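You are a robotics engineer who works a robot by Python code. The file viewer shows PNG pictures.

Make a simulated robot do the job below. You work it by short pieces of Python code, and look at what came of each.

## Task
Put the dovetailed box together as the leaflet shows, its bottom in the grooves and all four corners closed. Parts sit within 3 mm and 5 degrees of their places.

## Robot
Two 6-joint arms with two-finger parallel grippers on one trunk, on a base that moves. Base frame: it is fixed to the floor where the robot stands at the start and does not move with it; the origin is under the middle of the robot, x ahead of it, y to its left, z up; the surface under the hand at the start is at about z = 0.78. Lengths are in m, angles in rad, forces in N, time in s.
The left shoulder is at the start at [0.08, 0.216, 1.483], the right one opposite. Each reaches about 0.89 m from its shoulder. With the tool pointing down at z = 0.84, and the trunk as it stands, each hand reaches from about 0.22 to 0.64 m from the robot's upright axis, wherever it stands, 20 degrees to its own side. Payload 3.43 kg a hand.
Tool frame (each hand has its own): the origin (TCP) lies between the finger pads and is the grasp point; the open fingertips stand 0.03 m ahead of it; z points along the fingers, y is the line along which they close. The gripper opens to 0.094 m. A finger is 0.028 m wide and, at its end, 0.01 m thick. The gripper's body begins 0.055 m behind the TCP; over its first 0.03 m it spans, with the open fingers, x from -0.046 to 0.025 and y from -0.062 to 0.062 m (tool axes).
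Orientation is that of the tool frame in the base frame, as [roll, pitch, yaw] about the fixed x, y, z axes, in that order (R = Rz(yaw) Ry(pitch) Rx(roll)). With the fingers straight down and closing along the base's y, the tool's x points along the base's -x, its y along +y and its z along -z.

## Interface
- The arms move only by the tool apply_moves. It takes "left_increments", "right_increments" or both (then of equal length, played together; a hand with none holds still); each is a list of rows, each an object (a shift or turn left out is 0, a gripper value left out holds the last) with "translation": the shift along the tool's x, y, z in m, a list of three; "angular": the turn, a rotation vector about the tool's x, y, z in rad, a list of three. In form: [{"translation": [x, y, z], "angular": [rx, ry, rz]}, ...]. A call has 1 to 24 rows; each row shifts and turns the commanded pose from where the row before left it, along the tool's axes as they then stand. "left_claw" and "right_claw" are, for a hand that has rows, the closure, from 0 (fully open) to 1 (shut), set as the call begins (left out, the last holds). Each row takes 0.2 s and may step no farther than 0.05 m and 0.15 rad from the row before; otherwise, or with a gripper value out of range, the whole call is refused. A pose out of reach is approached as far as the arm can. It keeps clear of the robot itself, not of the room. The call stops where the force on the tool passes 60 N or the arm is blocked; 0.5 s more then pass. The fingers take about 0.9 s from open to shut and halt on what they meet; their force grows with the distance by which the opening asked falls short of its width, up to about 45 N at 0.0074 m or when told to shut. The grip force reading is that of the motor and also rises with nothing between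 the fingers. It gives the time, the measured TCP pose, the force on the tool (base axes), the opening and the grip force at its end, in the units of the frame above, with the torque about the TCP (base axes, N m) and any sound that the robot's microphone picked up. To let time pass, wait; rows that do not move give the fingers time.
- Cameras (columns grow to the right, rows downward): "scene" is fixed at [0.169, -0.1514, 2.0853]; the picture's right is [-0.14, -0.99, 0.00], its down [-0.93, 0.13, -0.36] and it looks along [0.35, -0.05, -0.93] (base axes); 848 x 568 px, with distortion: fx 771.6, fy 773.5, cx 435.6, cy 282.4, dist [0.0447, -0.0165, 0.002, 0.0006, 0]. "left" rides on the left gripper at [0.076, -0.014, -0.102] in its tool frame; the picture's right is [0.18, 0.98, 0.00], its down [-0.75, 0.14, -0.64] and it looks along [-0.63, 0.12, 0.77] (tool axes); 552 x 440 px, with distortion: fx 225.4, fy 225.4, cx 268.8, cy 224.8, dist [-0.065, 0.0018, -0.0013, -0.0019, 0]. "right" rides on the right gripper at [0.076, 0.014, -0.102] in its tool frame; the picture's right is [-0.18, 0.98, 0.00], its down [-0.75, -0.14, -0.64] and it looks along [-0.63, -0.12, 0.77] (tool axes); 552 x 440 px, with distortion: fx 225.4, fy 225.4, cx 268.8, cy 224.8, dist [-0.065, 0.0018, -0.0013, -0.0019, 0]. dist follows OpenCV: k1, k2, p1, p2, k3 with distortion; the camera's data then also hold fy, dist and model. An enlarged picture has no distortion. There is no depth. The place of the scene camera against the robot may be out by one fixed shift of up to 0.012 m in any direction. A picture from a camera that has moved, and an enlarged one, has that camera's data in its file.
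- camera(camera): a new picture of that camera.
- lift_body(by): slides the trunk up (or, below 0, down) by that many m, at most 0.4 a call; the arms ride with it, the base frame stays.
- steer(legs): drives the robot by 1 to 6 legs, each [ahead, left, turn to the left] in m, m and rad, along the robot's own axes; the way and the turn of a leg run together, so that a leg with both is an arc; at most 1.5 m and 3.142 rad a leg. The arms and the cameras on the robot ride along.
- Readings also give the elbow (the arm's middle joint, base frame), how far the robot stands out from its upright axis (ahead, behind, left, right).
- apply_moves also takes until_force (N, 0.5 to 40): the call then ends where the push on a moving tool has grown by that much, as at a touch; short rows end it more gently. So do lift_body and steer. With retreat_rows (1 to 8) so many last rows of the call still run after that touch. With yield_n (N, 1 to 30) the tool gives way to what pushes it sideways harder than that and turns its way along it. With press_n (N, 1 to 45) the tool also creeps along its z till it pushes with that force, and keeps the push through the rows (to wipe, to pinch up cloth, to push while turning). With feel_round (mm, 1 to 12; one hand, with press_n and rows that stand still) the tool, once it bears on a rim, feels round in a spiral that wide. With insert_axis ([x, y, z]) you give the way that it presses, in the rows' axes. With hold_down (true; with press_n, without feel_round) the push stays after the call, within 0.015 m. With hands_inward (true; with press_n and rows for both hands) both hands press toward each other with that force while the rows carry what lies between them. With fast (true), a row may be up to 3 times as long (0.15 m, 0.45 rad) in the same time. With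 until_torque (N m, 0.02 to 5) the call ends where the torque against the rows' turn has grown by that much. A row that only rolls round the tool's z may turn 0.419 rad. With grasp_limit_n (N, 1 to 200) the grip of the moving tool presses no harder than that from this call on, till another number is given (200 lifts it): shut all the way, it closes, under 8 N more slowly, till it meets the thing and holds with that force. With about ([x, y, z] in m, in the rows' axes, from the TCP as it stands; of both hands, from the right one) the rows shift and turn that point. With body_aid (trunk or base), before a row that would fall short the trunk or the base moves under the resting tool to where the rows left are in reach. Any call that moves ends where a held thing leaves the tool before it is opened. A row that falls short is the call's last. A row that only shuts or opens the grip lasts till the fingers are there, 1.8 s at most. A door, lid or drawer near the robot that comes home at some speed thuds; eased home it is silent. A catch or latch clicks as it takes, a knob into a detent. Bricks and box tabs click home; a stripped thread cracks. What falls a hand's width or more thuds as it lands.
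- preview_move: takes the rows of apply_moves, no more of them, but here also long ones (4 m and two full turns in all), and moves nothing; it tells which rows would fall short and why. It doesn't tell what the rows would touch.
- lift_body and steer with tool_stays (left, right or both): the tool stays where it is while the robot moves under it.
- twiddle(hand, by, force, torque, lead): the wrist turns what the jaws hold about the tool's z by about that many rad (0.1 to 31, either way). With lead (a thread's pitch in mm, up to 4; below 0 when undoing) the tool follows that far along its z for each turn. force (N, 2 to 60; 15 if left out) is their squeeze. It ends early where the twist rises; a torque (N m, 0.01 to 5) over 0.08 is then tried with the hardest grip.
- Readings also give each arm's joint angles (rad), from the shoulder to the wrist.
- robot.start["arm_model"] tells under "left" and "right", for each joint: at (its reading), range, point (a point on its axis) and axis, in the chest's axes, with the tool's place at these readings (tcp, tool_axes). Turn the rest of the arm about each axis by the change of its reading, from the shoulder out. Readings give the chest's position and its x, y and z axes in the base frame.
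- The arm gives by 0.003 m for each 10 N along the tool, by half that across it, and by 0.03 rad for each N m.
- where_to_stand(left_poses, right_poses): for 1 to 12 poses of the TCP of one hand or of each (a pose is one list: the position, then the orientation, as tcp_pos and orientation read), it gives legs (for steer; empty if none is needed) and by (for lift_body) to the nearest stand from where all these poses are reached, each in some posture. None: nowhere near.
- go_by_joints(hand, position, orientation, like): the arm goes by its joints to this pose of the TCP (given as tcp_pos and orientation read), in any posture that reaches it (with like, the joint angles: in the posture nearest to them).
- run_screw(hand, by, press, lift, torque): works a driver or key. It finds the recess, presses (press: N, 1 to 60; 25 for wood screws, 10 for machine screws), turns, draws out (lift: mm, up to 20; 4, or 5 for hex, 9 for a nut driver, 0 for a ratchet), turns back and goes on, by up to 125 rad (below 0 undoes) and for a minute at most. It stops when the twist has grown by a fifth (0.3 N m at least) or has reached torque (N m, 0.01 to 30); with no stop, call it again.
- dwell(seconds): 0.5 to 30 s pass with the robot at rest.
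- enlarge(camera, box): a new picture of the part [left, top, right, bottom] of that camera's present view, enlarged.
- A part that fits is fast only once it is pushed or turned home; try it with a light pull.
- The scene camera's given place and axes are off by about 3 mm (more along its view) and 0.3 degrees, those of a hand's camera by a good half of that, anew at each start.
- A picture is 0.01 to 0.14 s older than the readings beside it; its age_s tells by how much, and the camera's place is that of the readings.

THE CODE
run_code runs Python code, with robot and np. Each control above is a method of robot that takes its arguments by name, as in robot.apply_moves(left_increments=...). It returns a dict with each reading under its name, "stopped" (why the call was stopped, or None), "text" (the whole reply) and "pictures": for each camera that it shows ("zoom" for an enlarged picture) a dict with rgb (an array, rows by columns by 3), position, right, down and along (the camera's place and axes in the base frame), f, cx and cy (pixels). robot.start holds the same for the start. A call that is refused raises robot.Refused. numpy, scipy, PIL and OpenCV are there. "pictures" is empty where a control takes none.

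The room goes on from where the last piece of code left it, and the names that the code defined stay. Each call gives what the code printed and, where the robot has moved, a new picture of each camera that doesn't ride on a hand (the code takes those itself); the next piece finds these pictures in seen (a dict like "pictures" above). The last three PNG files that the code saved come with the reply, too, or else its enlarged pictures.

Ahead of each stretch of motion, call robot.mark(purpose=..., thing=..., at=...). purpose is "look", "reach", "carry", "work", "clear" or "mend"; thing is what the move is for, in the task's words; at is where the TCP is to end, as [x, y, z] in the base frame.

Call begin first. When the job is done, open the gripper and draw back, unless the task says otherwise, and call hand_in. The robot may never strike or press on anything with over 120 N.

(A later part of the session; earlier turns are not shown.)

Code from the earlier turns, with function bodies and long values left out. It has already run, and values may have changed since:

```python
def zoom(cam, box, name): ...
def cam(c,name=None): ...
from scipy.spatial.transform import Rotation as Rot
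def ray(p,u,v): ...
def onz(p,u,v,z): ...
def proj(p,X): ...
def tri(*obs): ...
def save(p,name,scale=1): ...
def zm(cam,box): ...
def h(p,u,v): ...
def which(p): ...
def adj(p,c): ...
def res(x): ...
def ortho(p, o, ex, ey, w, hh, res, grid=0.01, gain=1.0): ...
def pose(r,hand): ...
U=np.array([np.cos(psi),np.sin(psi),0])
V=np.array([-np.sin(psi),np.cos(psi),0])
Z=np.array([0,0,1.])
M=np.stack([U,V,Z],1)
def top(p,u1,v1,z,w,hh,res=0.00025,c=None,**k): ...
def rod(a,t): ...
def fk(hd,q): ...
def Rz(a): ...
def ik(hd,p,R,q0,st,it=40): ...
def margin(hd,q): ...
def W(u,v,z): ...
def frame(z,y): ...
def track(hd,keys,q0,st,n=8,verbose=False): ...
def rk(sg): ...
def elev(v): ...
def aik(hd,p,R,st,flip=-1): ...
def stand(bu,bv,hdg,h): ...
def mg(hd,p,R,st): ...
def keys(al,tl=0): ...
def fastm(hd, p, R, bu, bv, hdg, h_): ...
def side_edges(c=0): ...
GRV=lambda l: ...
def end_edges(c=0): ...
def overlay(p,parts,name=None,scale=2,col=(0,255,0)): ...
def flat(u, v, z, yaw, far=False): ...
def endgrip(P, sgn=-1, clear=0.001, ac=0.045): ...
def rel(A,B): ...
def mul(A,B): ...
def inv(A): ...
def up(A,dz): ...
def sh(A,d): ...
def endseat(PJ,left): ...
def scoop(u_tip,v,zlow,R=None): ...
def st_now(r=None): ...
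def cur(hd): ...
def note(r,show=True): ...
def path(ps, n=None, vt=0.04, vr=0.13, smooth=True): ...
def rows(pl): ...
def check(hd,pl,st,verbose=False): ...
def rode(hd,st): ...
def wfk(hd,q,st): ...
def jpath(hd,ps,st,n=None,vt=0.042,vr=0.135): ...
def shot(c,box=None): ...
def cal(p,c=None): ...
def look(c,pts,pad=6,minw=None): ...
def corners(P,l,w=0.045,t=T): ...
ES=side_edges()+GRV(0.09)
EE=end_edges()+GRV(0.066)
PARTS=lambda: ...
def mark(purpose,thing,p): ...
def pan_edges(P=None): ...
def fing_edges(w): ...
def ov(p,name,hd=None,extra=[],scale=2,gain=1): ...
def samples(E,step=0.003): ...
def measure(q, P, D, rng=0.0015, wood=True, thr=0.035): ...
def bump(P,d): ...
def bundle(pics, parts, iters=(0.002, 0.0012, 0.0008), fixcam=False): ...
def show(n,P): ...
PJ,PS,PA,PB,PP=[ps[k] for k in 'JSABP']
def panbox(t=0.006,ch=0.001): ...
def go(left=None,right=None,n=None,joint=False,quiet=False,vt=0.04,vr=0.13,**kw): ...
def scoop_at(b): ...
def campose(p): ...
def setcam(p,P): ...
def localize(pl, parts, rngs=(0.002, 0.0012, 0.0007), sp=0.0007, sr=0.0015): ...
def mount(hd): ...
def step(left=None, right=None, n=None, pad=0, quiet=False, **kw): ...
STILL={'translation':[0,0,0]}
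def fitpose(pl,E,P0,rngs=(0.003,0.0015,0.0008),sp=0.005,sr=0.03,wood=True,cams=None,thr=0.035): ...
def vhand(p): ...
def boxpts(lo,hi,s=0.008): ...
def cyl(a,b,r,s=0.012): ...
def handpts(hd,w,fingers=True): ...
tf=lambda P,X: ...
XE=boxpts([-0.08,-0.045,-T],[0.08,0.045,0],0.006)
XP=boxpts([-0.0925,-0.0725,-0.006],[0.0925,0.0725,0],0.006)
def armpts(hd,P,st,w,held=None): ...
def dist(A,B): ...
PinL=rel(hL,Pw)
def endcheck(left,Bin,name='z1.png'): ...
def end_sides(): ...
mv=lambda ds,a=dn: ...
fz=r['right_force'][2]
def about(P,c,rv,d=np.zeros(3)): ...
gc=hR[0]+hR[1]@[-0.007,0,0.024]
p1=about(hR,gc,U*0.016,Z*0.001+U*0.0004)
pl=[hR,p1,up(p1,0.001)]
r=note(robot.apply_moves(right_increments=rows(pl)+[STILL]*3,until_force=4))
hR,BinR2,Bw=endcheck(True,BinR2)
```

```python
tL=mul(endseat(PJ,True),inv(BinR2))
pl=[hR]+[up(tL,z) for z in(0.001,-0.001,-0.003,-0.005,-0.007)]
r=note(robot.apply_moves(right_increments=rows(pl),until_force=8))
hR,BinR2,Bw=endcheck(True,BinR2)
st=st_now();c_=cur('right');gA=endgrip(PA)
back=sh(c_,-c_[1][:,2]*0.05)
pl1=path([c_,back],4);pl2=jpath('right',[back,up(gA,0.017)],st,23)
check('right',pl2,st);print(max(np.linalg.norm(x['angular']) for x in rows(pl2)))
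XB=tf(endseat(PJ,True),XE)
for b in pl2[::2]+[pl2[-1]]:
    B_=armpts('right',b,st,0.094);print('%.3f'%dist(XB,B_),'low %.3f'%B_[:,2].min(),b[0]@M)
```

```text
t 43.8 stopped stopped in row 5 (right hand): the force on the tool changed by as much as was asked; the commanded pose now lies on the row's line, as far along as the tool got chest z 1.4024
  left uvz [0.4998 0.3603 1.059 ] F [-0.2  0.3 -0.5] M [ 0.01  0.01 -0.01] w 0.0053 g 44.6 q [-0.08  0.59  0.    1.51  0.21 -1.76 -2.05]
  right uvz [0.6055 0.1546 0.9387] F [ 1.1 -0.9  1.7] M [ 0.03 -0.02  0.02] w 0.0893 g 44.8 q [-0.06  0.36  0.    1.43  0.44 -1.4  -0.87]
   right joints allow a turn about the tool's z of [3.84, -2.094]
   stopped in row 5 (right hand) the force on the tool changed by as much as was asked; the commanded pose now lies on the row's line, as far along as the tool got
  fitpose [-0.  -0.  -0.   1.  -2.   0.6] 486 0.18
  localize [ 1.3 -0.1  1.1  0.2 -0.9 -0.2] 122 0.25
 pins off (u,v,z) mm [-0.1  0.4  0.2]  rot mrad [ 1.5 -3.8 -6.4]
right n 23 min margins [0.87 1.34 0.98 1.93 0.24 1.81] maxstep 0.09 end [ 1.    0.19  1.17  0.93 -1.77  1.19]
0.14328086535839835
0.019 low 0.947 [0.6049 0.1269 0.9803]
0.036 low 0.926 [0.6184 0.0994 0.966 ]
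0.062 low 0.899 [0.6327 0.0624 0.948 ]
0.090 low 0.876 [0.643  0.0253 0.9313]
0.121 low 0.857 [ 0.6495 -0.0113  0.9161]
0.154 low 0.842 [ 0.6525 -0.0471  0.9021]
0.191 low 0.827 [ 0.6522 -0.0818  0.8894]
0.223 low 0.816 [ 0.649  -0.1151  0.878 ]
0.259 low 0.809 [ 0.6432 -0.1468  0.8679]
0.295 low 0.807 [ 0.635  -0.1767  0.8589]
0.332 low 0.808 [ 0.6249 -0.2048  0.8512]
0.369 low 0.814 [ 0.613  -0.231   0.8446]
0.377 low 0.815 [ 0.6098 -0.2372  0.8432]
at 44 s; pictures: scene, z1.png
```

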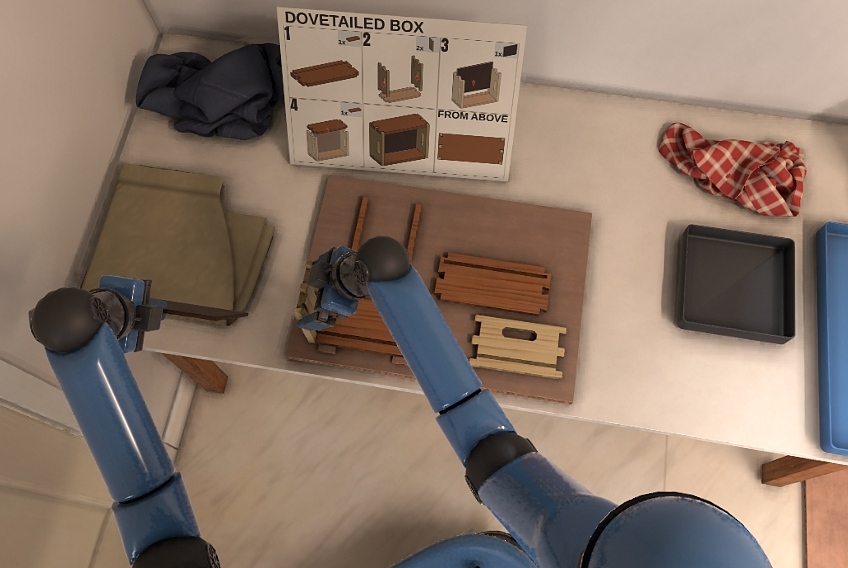

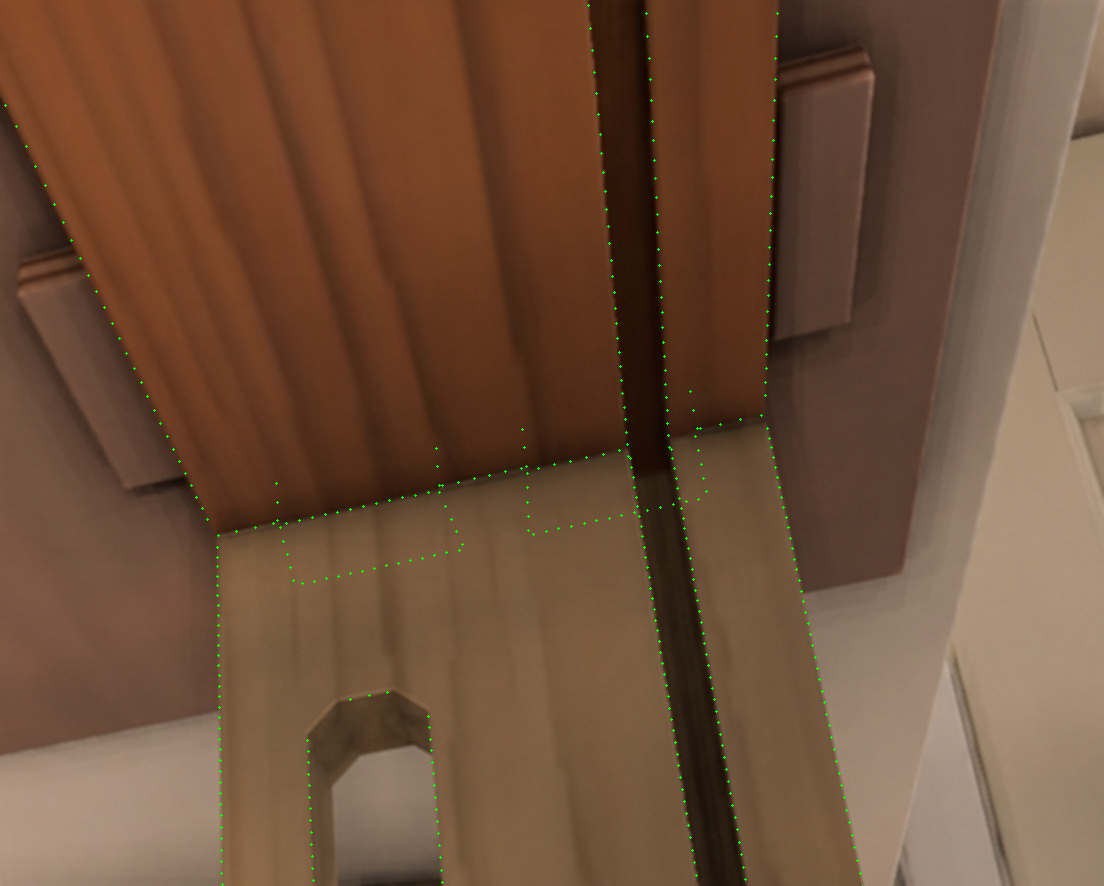

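```python
def arc(pl,hgt,skew=1.0):
    n=len(pl)-1;s=np.linspace(0,1,n+1)
    return [up(p,hgt*np.sin(np.pi*x**skew)) for p,x in zip(pl,s)]
mark('clear','first end board',back[0])
r=note(robot.apply_moves(right_increments=[STILL],right_claw=0),False);print(r['right_width'],r['right_force'])
r=note(robot.apply_moves(right_increments=[{'translation':[0,0,-d_]} for d_ in(0.008,0.016,0.016,0.010)]),False)
st=st_now();pl2=arc(jpath('right',[cur('right'),up(gA,0.018)],st,24),0.045,1.7);check('right',pl2,st)
low=[armpts('right',b,st,0.094)[:,2].min() for b in pl2];print(np.round(low,3))
assert min(low)>0.814
mark('reach','second end board',pl2[-1][0])
r=note(robot.apply_moves(right_increments=rows(pl2)))
m2=shot('right',[150,100,400,275]);m3=shot('right',[200,0,450,140])
cR,x=localize([m2,m3],[(EE,PA),(ES,PS),(ES,PJ)],sp=0.001);hR=mul(cR,inv(mount('right')))
print(rel(hR,gA)[0],(gA[0]-hR[0])@M,Rot.from_matrix(rel(hR,gA)[1]).as_rotvec())
overlay(adj(cal(m2),x),[(EE,PA),(ES,PS),(fing_edges(0.094),hR)],'z1.png')
s1=shot('scene',[280,260,440,370]);overlay(cal(s1),[(ES,PJ),(end_sides()+EE,endseat(PJ,True))],'z2.png',1.5);
```

```text
0.0939 [0.2, -0.5, 0.1]
right n 24 min margins [0.87 1.34 0.97 1.93 0.2  1.81] maxstep 0.1 end [ 1.    0.19  1.18  0.93 -1.77  1.19]
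[0.948 0.943 0.93  0.919 0.909 0.9   0.893 0.887 0.882 0.878 0.875 0.873 0.869 0.866 0.863 0.86  0.857 0.854 0.85  0.846 0.842 0.836 0.831 0.824 0.816]
t 50.8 stopped None chest z 1.4034
  left uvz [0.4998 0.3599 1.0593] F [ 0.2  0.3 -1.6] M [-0.05  0.05  0.  ] w 0.0053 g 44.5 q [-0.08  0.59  0.    1.51  0.2  -1.76 -2.05]
  right uvz [ 0.6104 -0.2393  0.8433] F [ 0.3 -0.9  1. ] M [0.02 0.02 0.02] w 0.0939 g 0.1 q [ 1.01  0.19  0.    1.17  0.93 -1.77  1.18]
   right joints allow a turn about the tool's z of [1.745, -4.189]
  localize [-1.   1.1 -1.1 -0.  -1.4  2.4] 1279 0.24
[-0.0149 -0.0007  0.0084] [-0.0006 -0.0007 -0.0171] [ 0.0025 -0.0028  0.0043]
at 51 s; pictures: scene, z1.png, z2.png
```

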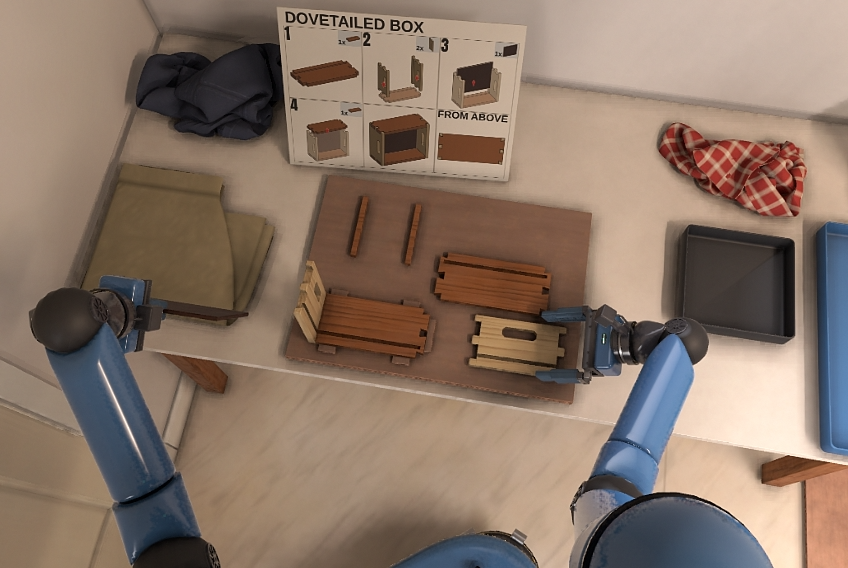

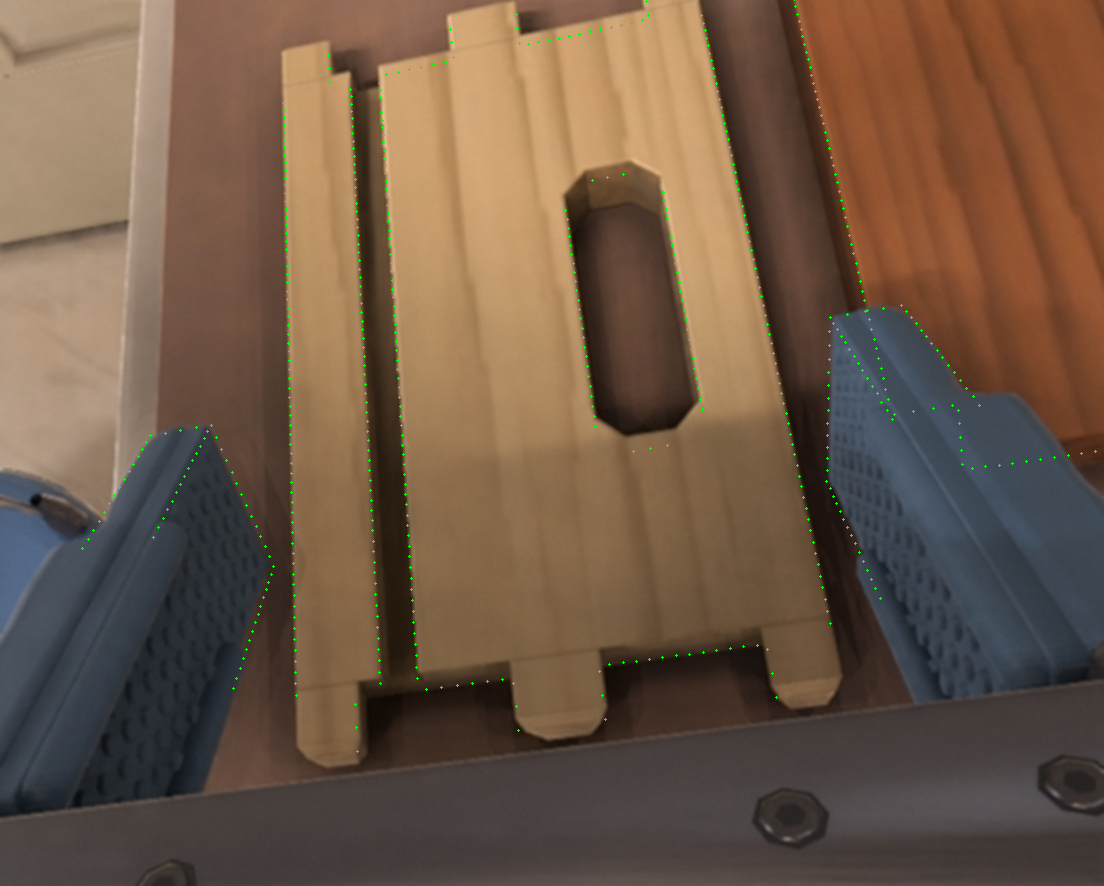

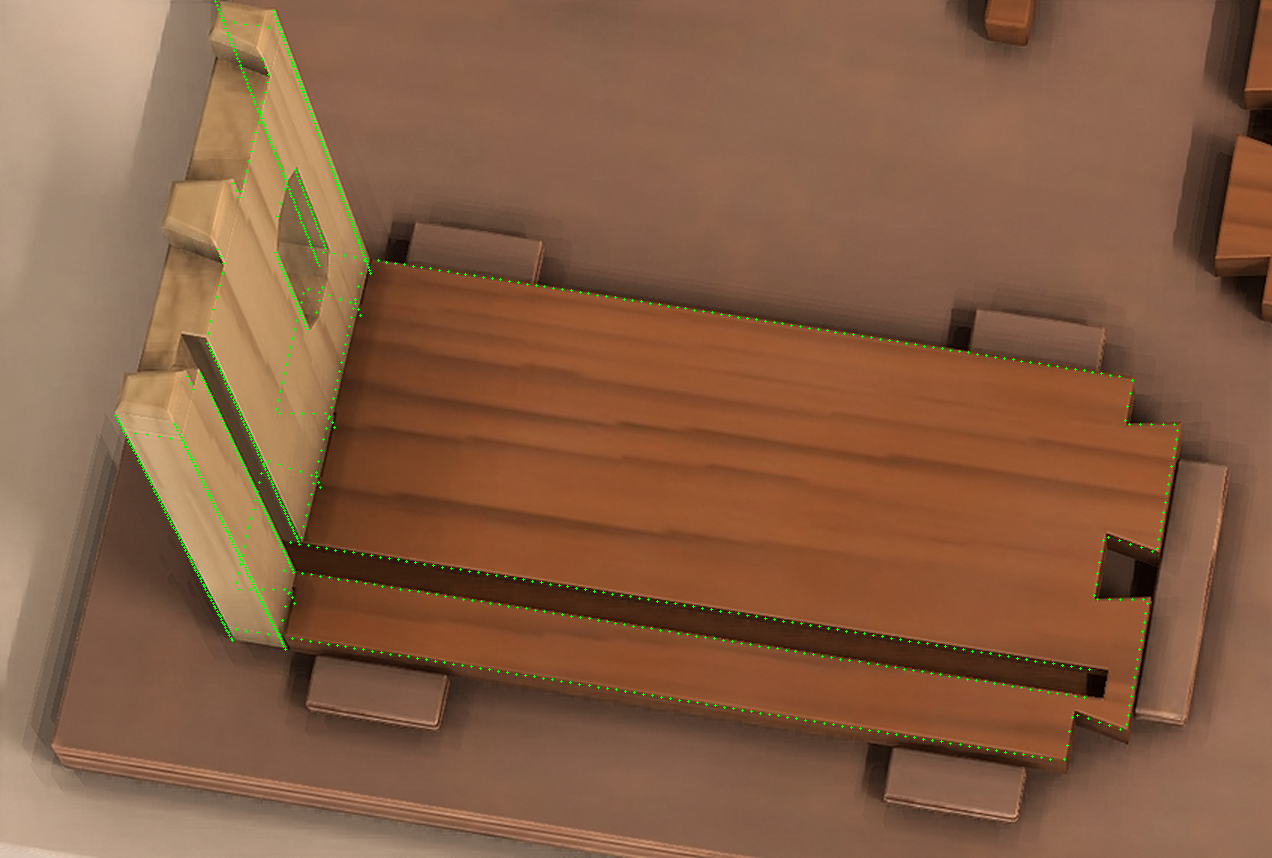

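```python
cR,x=localize([m2,m3],[(EE,PA),(ES,PS),(ES,PJ)],rngs=(0.0045,0.003,0.0015,0.0007),sp=0.002,sr=0.002);hR=mul(cR,inv(mount('right')))
print((gA[0]-hR[0])@M,Rot.from_matrix(rel(hR,gA)[1]).as_rotvec())
overlay(adj(cal(m2),x),[(EE,PA),(ES,PS),(fing_edges(0.094),hR)],'z1.png')
assert abs((gA[0]-hR[0])@U)<0.002
mark('reach','second end board',gA[0])
pl=[hR,up(gA,0.013),up(gA,0.008),up(gA,0.003),gA]
r=note(robot.apply_moves(right_increments=rows(pl),until_force=6))
if r['stopped'] is None:
    r=note(robot.apply_moves(right_increments=[STILL],right_claw=1))
m4=shot('right',[150,100,400,275]);qR=setcam(m4,mount('right'))
AinR=fitpose([m4],EE,rel(gA,PA),cams=[qR]);print(AinR[0],rel(gA,PA)[0])
overlay(qR,[(EE,AinR)],'z2.png');
```

```text
localize [-1.8 -1.9 -1.3  1.2 -1.4  2.6] 1383 0.21
[-0.0007  0.0022 -0.017 ] [ 0.0022 -0.0039  0.004 ]
t 52.0 stopped None chest z 1.4034
  left uvz [0.4998 0.36   1.0592] F [-0.3  0.2 -0.6] M [0.01 0.   0.02] w 0.0053 g 45.4 q [-0.08  0.59  0.    1.51  0.2  -1.76 -2.05]
  right uvz [ 0.6113 -0.2368  0.827 ] F [-0.4 -0.4  0.2] M [0.02 0.04 0.  ] w 0.0939 g 0.0 q [ 1.    0.21  0.    1.1   0.92 -1.74  1.14]
   right joints allow a turn about the tool's z of [1.745, -4.014]
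t 53.1 stopped None chest z 1.4034
  left uvz [0.4998 0.3601 1.0591] F [-0.   0.4 -1. ] M [-0.02  0.08 -0.03] w 0.0053 g 44.9 q [-0.08  0.59  0.    1.51  0.2  -1.76 -2.05]
  right uvz [ 0.6113 -0.2366  0.8266] F [-1.  -0.2  1.8] M [-0.06 -0.01 -0.02] w 0.089 g 45.0 q [ 1.    0.21  0.    1.09  0.92 -1.74  1.14]
   left_mean force [0.05, 0.08, -1.0]
   right_mean force [-0.24, -0.18, 0.65]
   right joints allow a turn about the tool's z of [1.745, -4.014]
  fitpose [-0.5 -0.3  0.8  5.1  3.2  2.1] 308 0.19
[ 0.0186 -0.0002  0.0631] [0.0192 0.     0.0623]
at 53 s; pictures: scene, z1.png, z2.png
```

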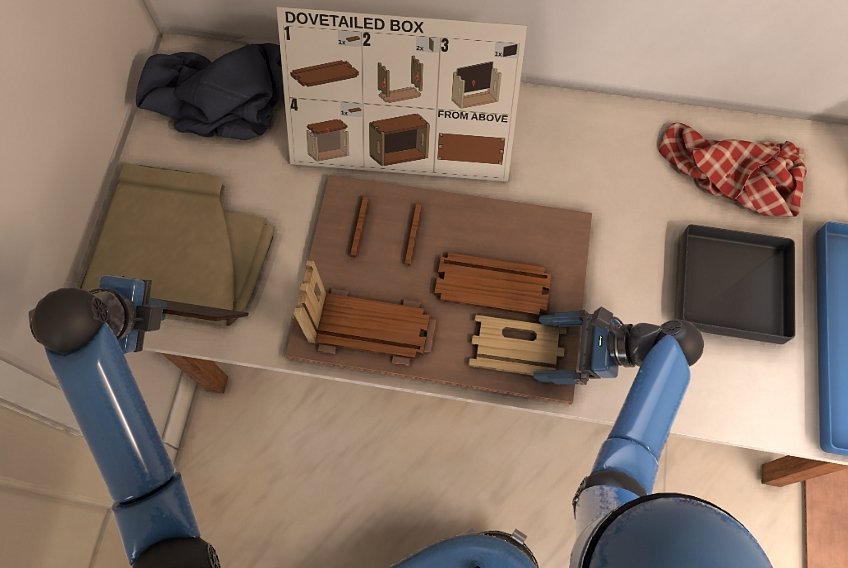

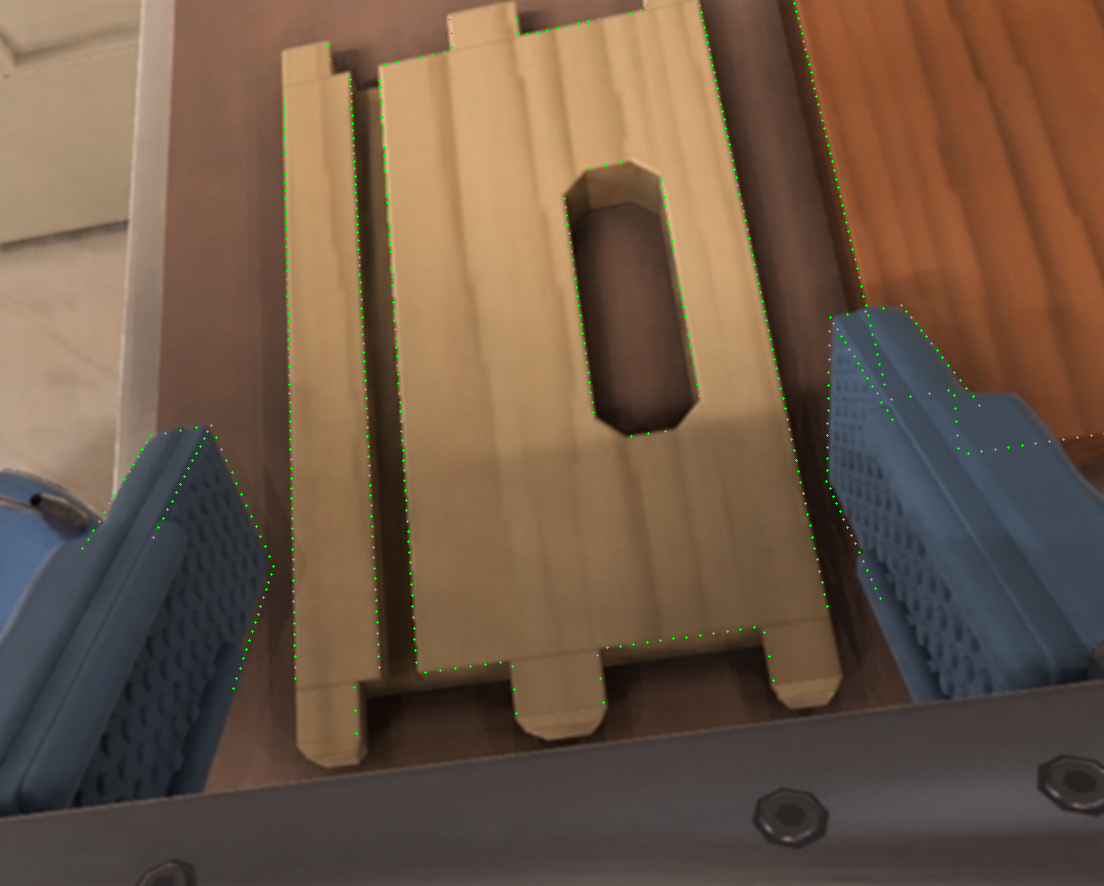

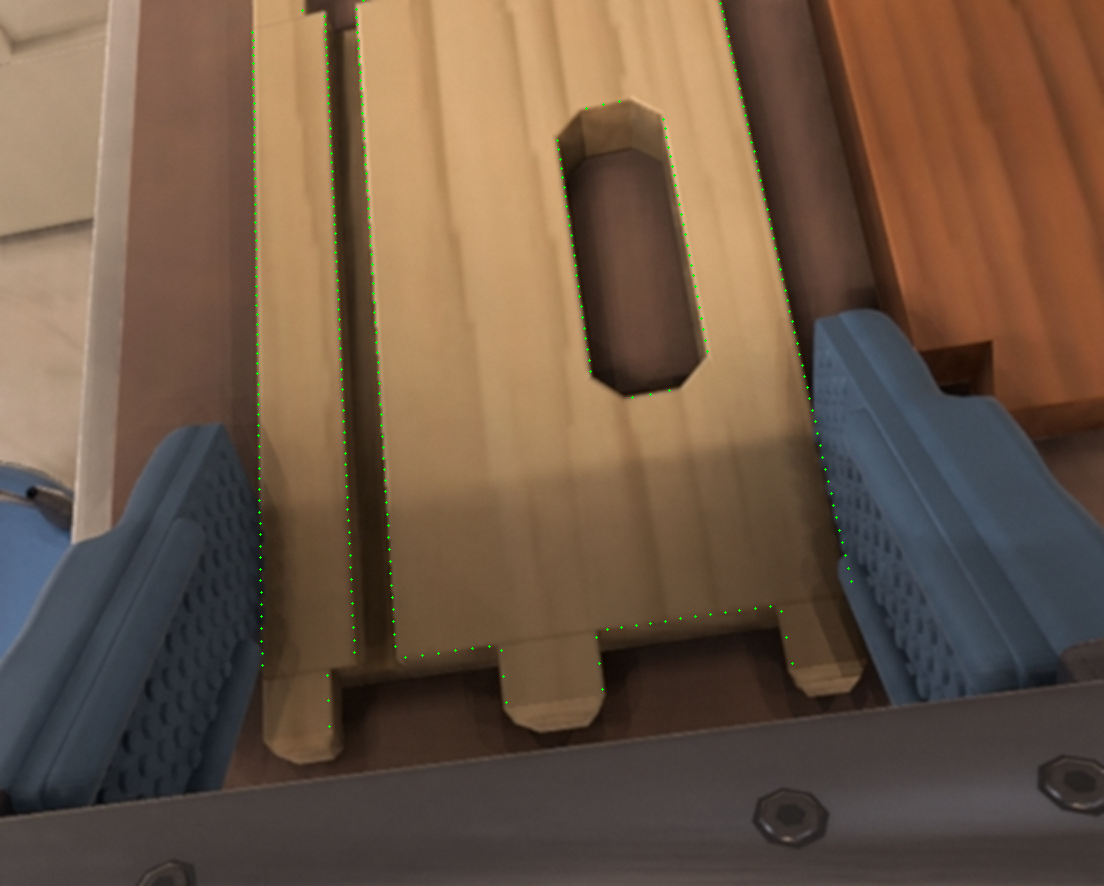

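```python
tR=mul(endseat(PJ,False),inv(AinR))
st=st_now();dz=1.485-st[3];st[3]+=dz
plR=arc(jpath('right',[up(cur('right'),dz),up(tR,0.024)],st,20),0.02);check('right',plR,st);check('right',[up(tR,0.024),tR,up(tR,-0.004)],st)
XLft=armpts('left',up(cur('left'),dz),st,0.005,(XP,PinL))
for b in plR[::2]+[tR]:
    B_=armpts('right',b,st,0.09,(XE,AinR));print('B %.3f L %.3f'%(dist(XB,B_),dist(XLft,B_)),'low %.3f'%B_[:,2].min(),b[0]@M)
```

```text
right n 20 min margins [0.9  1.37 0.9  1.97 0.1  0.68] maxstep 0.07 end [-0.17  0.56  0.94 -0.4  -1.9   2.32]
right n 2 min margins [1.69 1.57 0.76 2.47 0.2  0.63] maxstep 0.12 end [-0.17  0.59  0.79 -0.39 -1.79  2.37]
B 0.266 L 0.375 low 0.878 [ 0.6113 -0.2366  0.9082]
B 0.248 L 0.365 low 0.861 [ 0.6097 -0.2185  0.9073]
B 0.230 L 0.356 low 0.836 [ 0.6075 -0.1959  0.9055]
B 0.220 L 0.354 low 0.814 [ 0.606  -0.1744  0.9054]
B 0.216 L 0.357 low 0.796 [ 0.6057 -0.1532  0.907 ]
B 0.216 L 0.323 low 0.782 [ 0.6067 -0.1311  0.9108]
B 0.176 L 0.279 low 0.775 [ 0.6087 -0.1068  0.9169]
B 0.135 L 0.236 low 0.775 [ 0.6108 -0.0794  0.9259]
B 0.094 L 0.187 low 0.785 [ 0.6115 -0.0481  0.9378]
B 0.056 L 0.138 low 0.803 [ 0.6093 -0.0131  0.9529]
B 0.035 L 0.101 low 0.821 [0.6048 0.0153 0.9648]
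B 0.020 L 0.098 low 0.797 [0.6048 0.0153 0.9408]
at 53 s; pictures: none, as the robot has not moved
```

```python
for hT in(1.49,1.503):
  st=st_now();dz=hT-st[3];st[3]+=dz
  for du in(0,0.04,0.08):
    pl0=jpath('right',[up(cur('right'),dz),up(tR,0.024)],st,20)
    lows=np.array([tf(mul(b,AinR),XE)[:,2].min() for b in pl0]);s=np.linspace(0,1,21)
    need=np.maximum(0,0.828-lows);hgt=(need[1:-2]/np.sin(np.pi*s[1:-2]**1.6)).max()
    plR=[sh(p,U*du*np.sin(np.pi*x_)) for p,x_ in zip(arc(pl0,hgt,1.6),s)];print(hT,du,hgt);check('right',plR,st)
  check('right',[up(tR,0.024),tR,up(tR,-0.004)],st)
```

```text
1.49 0 0.07376094843178818
right n 20 min margins [ 0.9   1.38  0.88  1.97 -0.08  0.67] maxstep 0.08 end [-0.17  0.57  0.91 -0.4  -1.88  2.33]
1.49 0.04 0.07376094843178818
right n 20 min margins [ 0.9   1.4   0.88  1.97 -0.01  0.67] maxstep 0.08 end [-0.17  0.57  0.91 -0.4  -1.88  2.33]
1.49 0.08 0.07376094843178818
right n 20 min margins [0.91 1.42 0.73 1.97 0.06 0.67] maxstep 0.09 end [-0.17  0.57  0.91 -0.4  -1.88  2.33]
right n 2 min margins [1.69 1.56 0.73 2.47 0.22 0.62] maxstep 0.13 end [-0.17  0.6   0.76 -0.39 -1.77  2.38]
1.503 0 0.06618710186692713
right n 20 min margins [ 0.9   1.38  0.82  1.97 -0.03  0.65] maxstep 0.09 end [-0.17  0.58  0.85 -0.39 -1.83  2.35]
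1.503 0.04 0.06618710186692713
right n 20 min margins [0.9  1.4  0.82 1.97 0.04 0.65] maxstep 0.08 end [-0.17  0.58  0.85 -0.39 -1.83  2.35]
1.503 0.08 0.06618710186692713
right n 20 min margins [0.91 1.42 0.66 1.97 0.12 0.65] maxstep 0.08 end [-0.17  0.58  0.85 -0.39 -1.83  2.35]
right n 2 min margins [1.69 1.54 0.64 2.48 0.28 0.6 ] maxstep 0.15 end [-0.17  0.63  0.67 -0.38 -1.71  2.4 ]
at 53 s; pictures: none, as the robot has not moved
```

```python
mark('carry','second end board',up(tR,0.024)[0])
r=note(robot.lift_body(by=float(1.50-st_now()[3])),False)
st=st_now();pl0=jpath('right',[cur('right'),up(tR,0.024)],st,20);s=np.linspace(0,1,21)
plR=[sh(p,U*0.07*np.sin(np.pi*x_)) for p,x_ in zip(arc(pl0,0.068,1.6),s)];check('right',plR,st)
dB=[dist(XB,armpts('right',b,st,0.09,(XE,AinR))) for b in plR];lows=[tf(mul(b,AinR),XE)[:,2].min() for b in plR];print(np.round(dB,3),np.round(lows,3))
assert min(dB)>0.02 and min(lows)>0.818
pv=robot.preview_move(right_increments=rows(plR))['text'];print(pv)
assert 'every row' in pv
r=note(robot.apply_moves(right_increments=rows(plR)))
hR,AinR,Aw=endcheck(False,AinR)
s1=shot('scene',[350,270,491,370]);overlay(cal(s1),[(ES,PJ),(end_sides(),Aw)],'z2.png',1.5);
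```

```text
right n 20 min margins [0.9  1.4  0.78 1.97 0.08 0.65] maxstep 0.08 end [-0.18  0.57  0.87 -0.39 -1.84  2.35]
[0.267 0.261 0.249 0.24  0.232 0.226 0.221 0.218 0.217 0.216 0.217 0.217 0.208 0.187 0.165 0.142 0.119 0.096 0.073 0.051 0.035] [0.894 0.887 0.874 0.863 0.853 0.845 0.839 0.835 0.831 0.829 0.828 0.828 0.829 0.83  0.83  0.831 0.831 0.831 0.83  0.83  0.821]
every row is in reach
t 59.3 stopped None chest z 1.5007
  left uvz [0.5002 0.3606 1.1565] F [-0.9  0.9 -1.2] M [-0.01  0.05 -0.03] w 0.0053 g 45.3 q [-0.08  0.59  0.    1.51  0.21 -1.76 -2.05]
  right uvz [0.6046 0.0164 0.963 ] F [-0.6  0.7 -0.4] M [ 0.04 -0.02  0.05] w 0.089 g 44.2 q [-0.18  0.57  0.    0.87 -0.4  -1.84  2.35]
   right joints allow a turn about the tool's z of [0.524, -5.236]
  fitpose [ -0.2  -0.2   0.4  -7.   -3.9 -11.4] 508 0.24
  localize [-0.8  0.9  1.8  0.1  0.5  0. ] 165 0.25
 pins off (u,v,z) mm [ 0.1  1.7 22.2]  rot mrad [-0.4 -4.5 16.3]
at 59 s; pictures: scene, z1.png, z2.png
```

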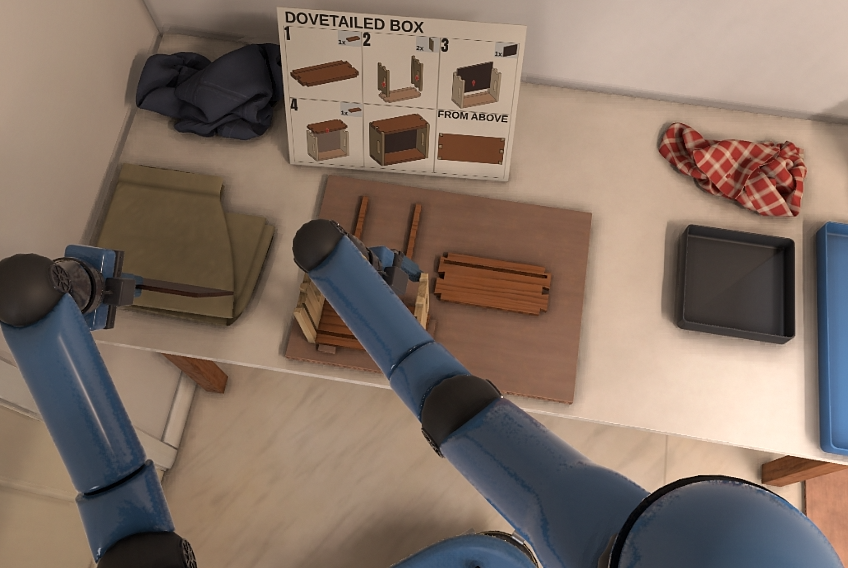

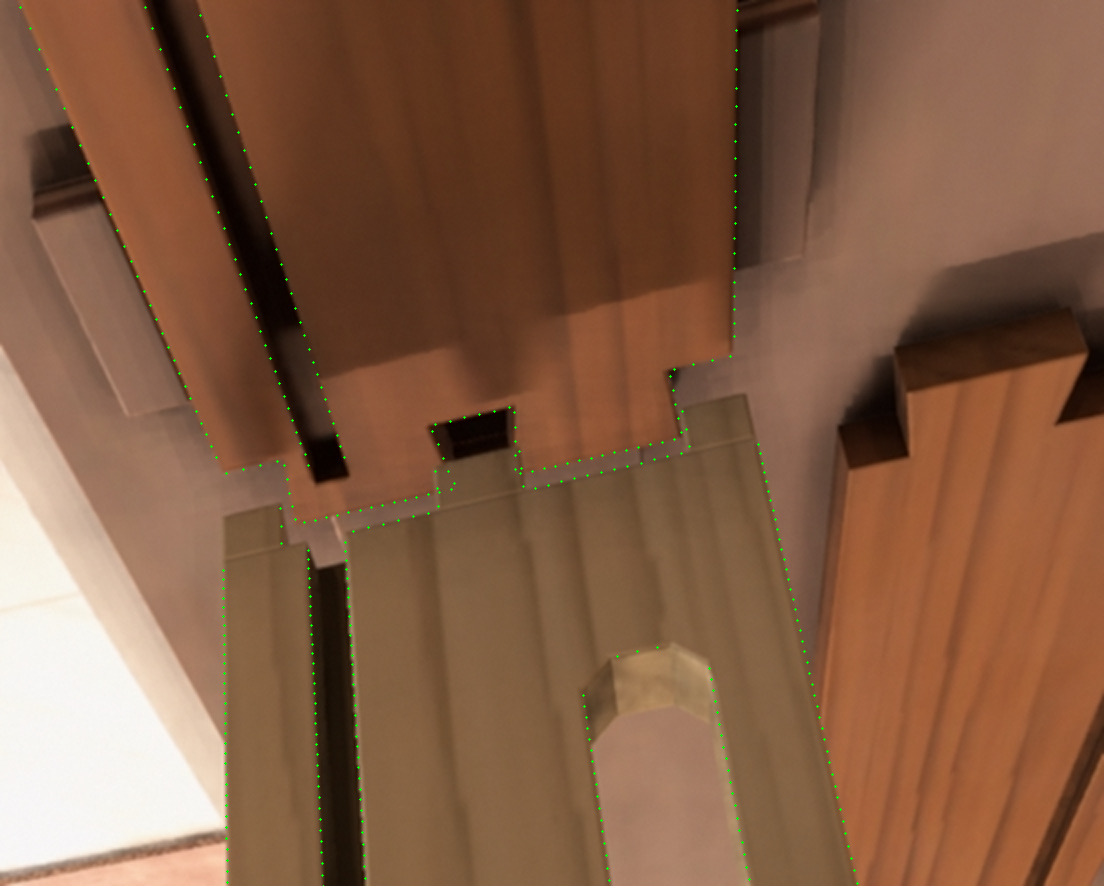

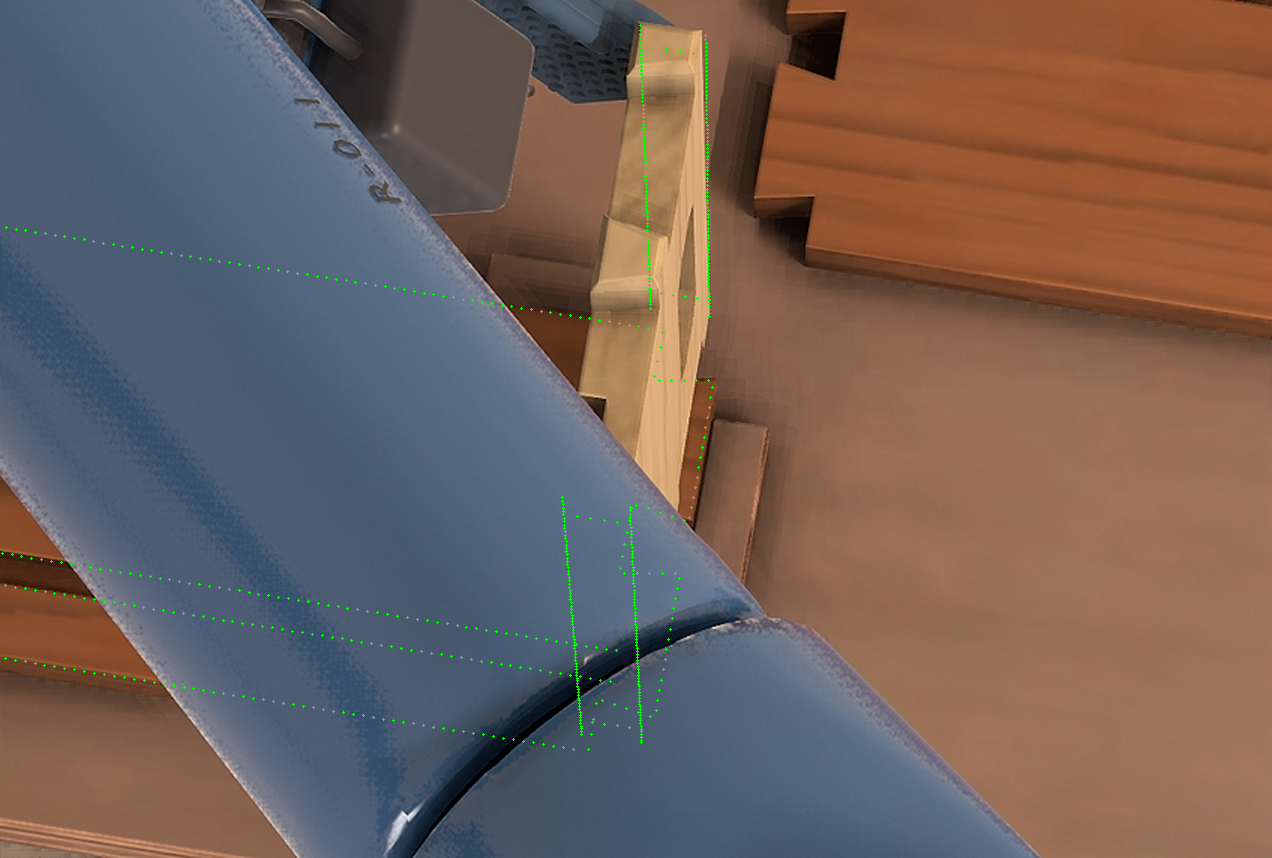

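```python
tR=mul(endseat(PJ,False),inv(AinR))
r=step(right=rel(hR,up(tR,0.0145)),n=3)
hR,AinR,Aw=endcheck(False,AinR)
s1=shot('scene',[350,270,491,370]);overlay(cal(s1),[(ES,PJ),(end_sides(),Aw)],'z2.png',1.5);
```

```text
t 60.4 stopped None chest z 1.5007
  left uvz [0.5004 0.3606 1.1564] F [ 0.3 -0.6 -1. ] M [0.01 0.04 0.02] w 0.0053 g 45.2 q [-0.08  0.59  0.    1.51  0.2  -1.76 -2.05]
  right uvz [0.6048 0.0142 0.956 ] F [-0.1 -0.9 -0.8] M [0.05 0.01 0.  ] w 0.089 g 44.3 q [-0.17  0.59  0.    0.82 -0.38 -1.81  2.37]
   right joints allow a turn about the tool's z of [0.524, -5.236]
  fitpose [-0.  -0.  -0.2  0.4 -4.3 -3.3] 509 0.24
  localize [-0.   1.3  1.3  0.4  0.2  0.3] 171 0.27
 pins off (u,v,z) mm [-0.5 -0.4 15.2]  rot mrad [-5.8  4.6  3.9]
at 60 s; pictures: scene, z1.png, z2.png
```

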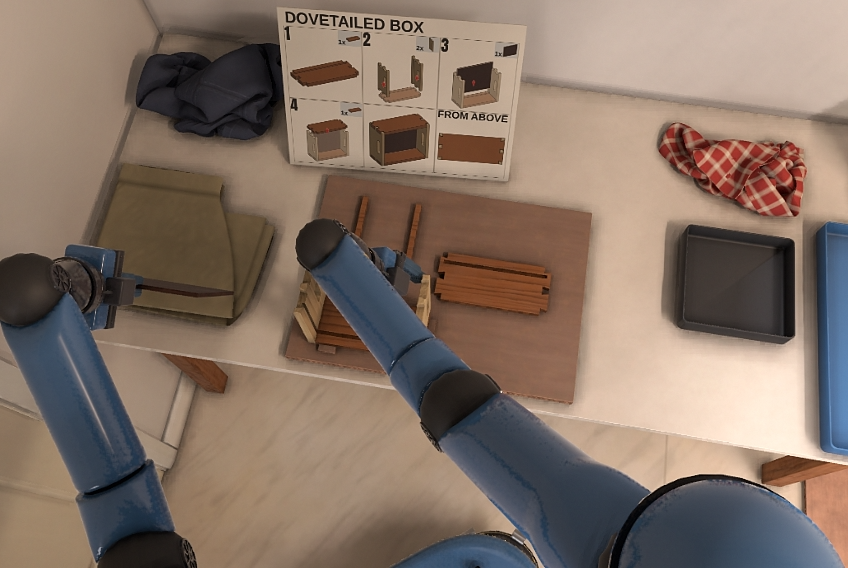

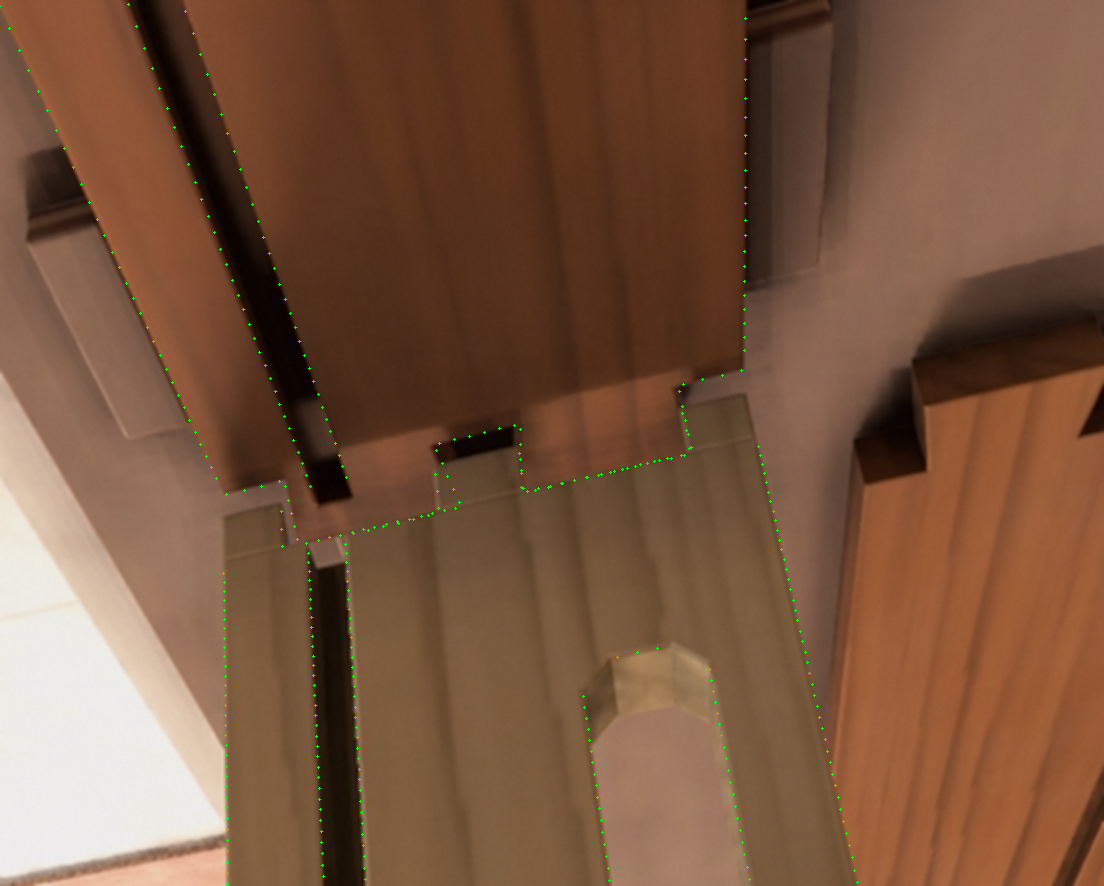

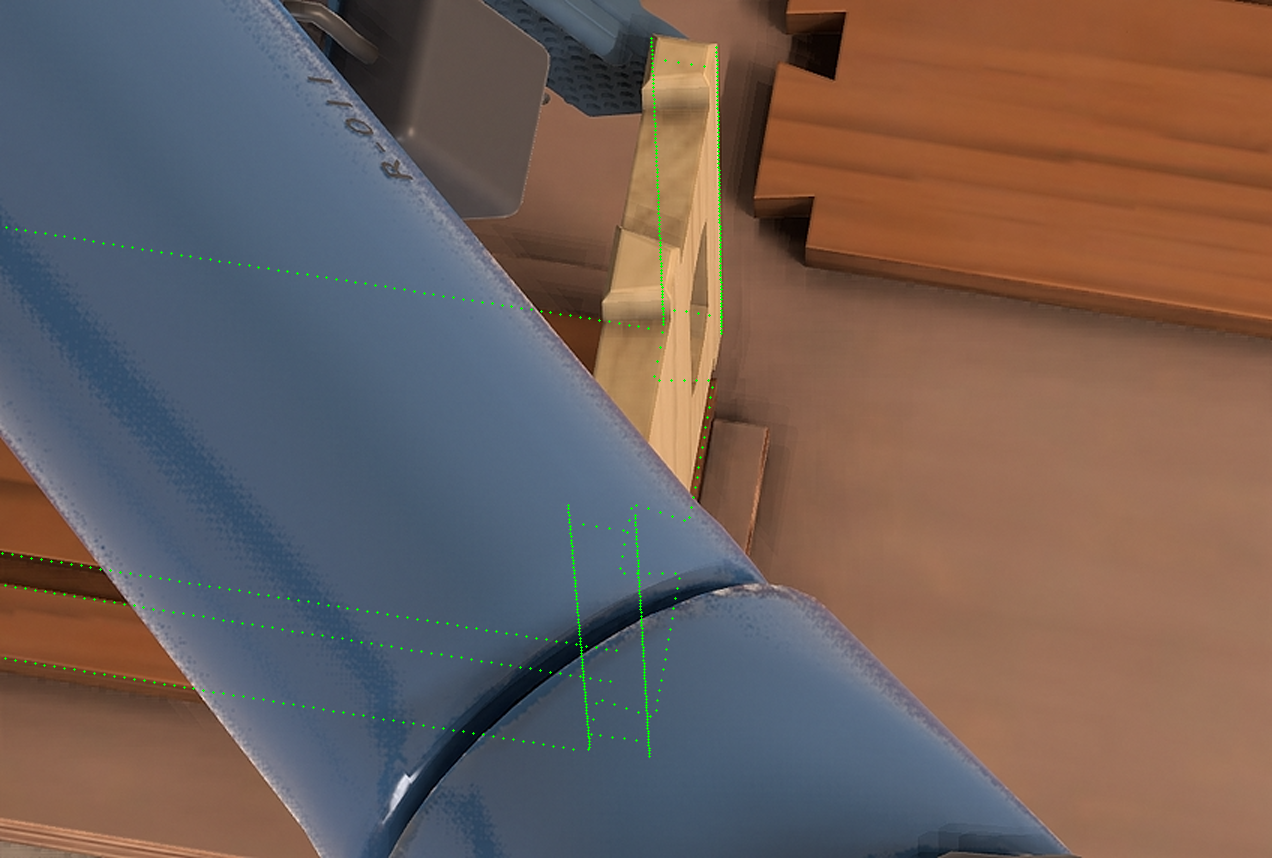

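```python
tR=mul(endseat(PJ,False),inv(AinR))
mark('work','second end board',tR[0])
half=(hR[0]+(tR[0]-hR[0])*0.7,Rot.from_rotvec(0.6*Rot.from_matrix(tR[1]@hR[1].T).as_rotvec()).as_matrix()@hR[1]);half[0][2]=tR[0][2]
pl=[hR]+[up(half,z) for z in(0.013,0.010,0.007,0.004,0.001,-0.002,-0.005,-0.008,-0.010)]
r=note(robot.apply_moves(right_increments=rows(pl),until_force=12))
hR,AinR2,Aw=endcheck(False,AinR)
```

```text
t 62.7 stopped stopped in row 9 (right hand): the force on the tool changed by as much as was asked; the commanded pose now lies on the row's line, as far along as the tool got chest z 1.5006
  left uvz [0.5002 0.3607 1.1565] F [ 0.   0.  -1.3] M [0.   0.02 0.01] w 0.0053 g 44.9 q [-0.08  0.59  0.    1.51  0.2  -1.76 -2.05]
  right uvz [0.6052 0.0161 0.9402] F [0.4 0.1 1.5] M [ 0.07  0.06 -0.01] w 0.089 g 44.9 q [-0.17  0.61  0.    0.72 -0.38 -1.74  2.4 ]
   right joints allow a turn about the tool's z of [0.524, -5.411]
   stopped in row 9 (right hand) the force on the tool changed by as much as was asked; the commanded pose now lies on the row's line, as far along as the tool got
  fitpose [ 0.   0.   0.1 -0.6  3.   1.1] 502 0.22
  localize [-0.3 -0.3  0.5 -0.3  0.1  0.3] 145 0.17
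 pins off (u,v,z) mm [ 0.2 -0.4 -0.1]  rot mrad [-0.5  0.9  4.2]
at 63 s; pictures: scene, z1.png
```

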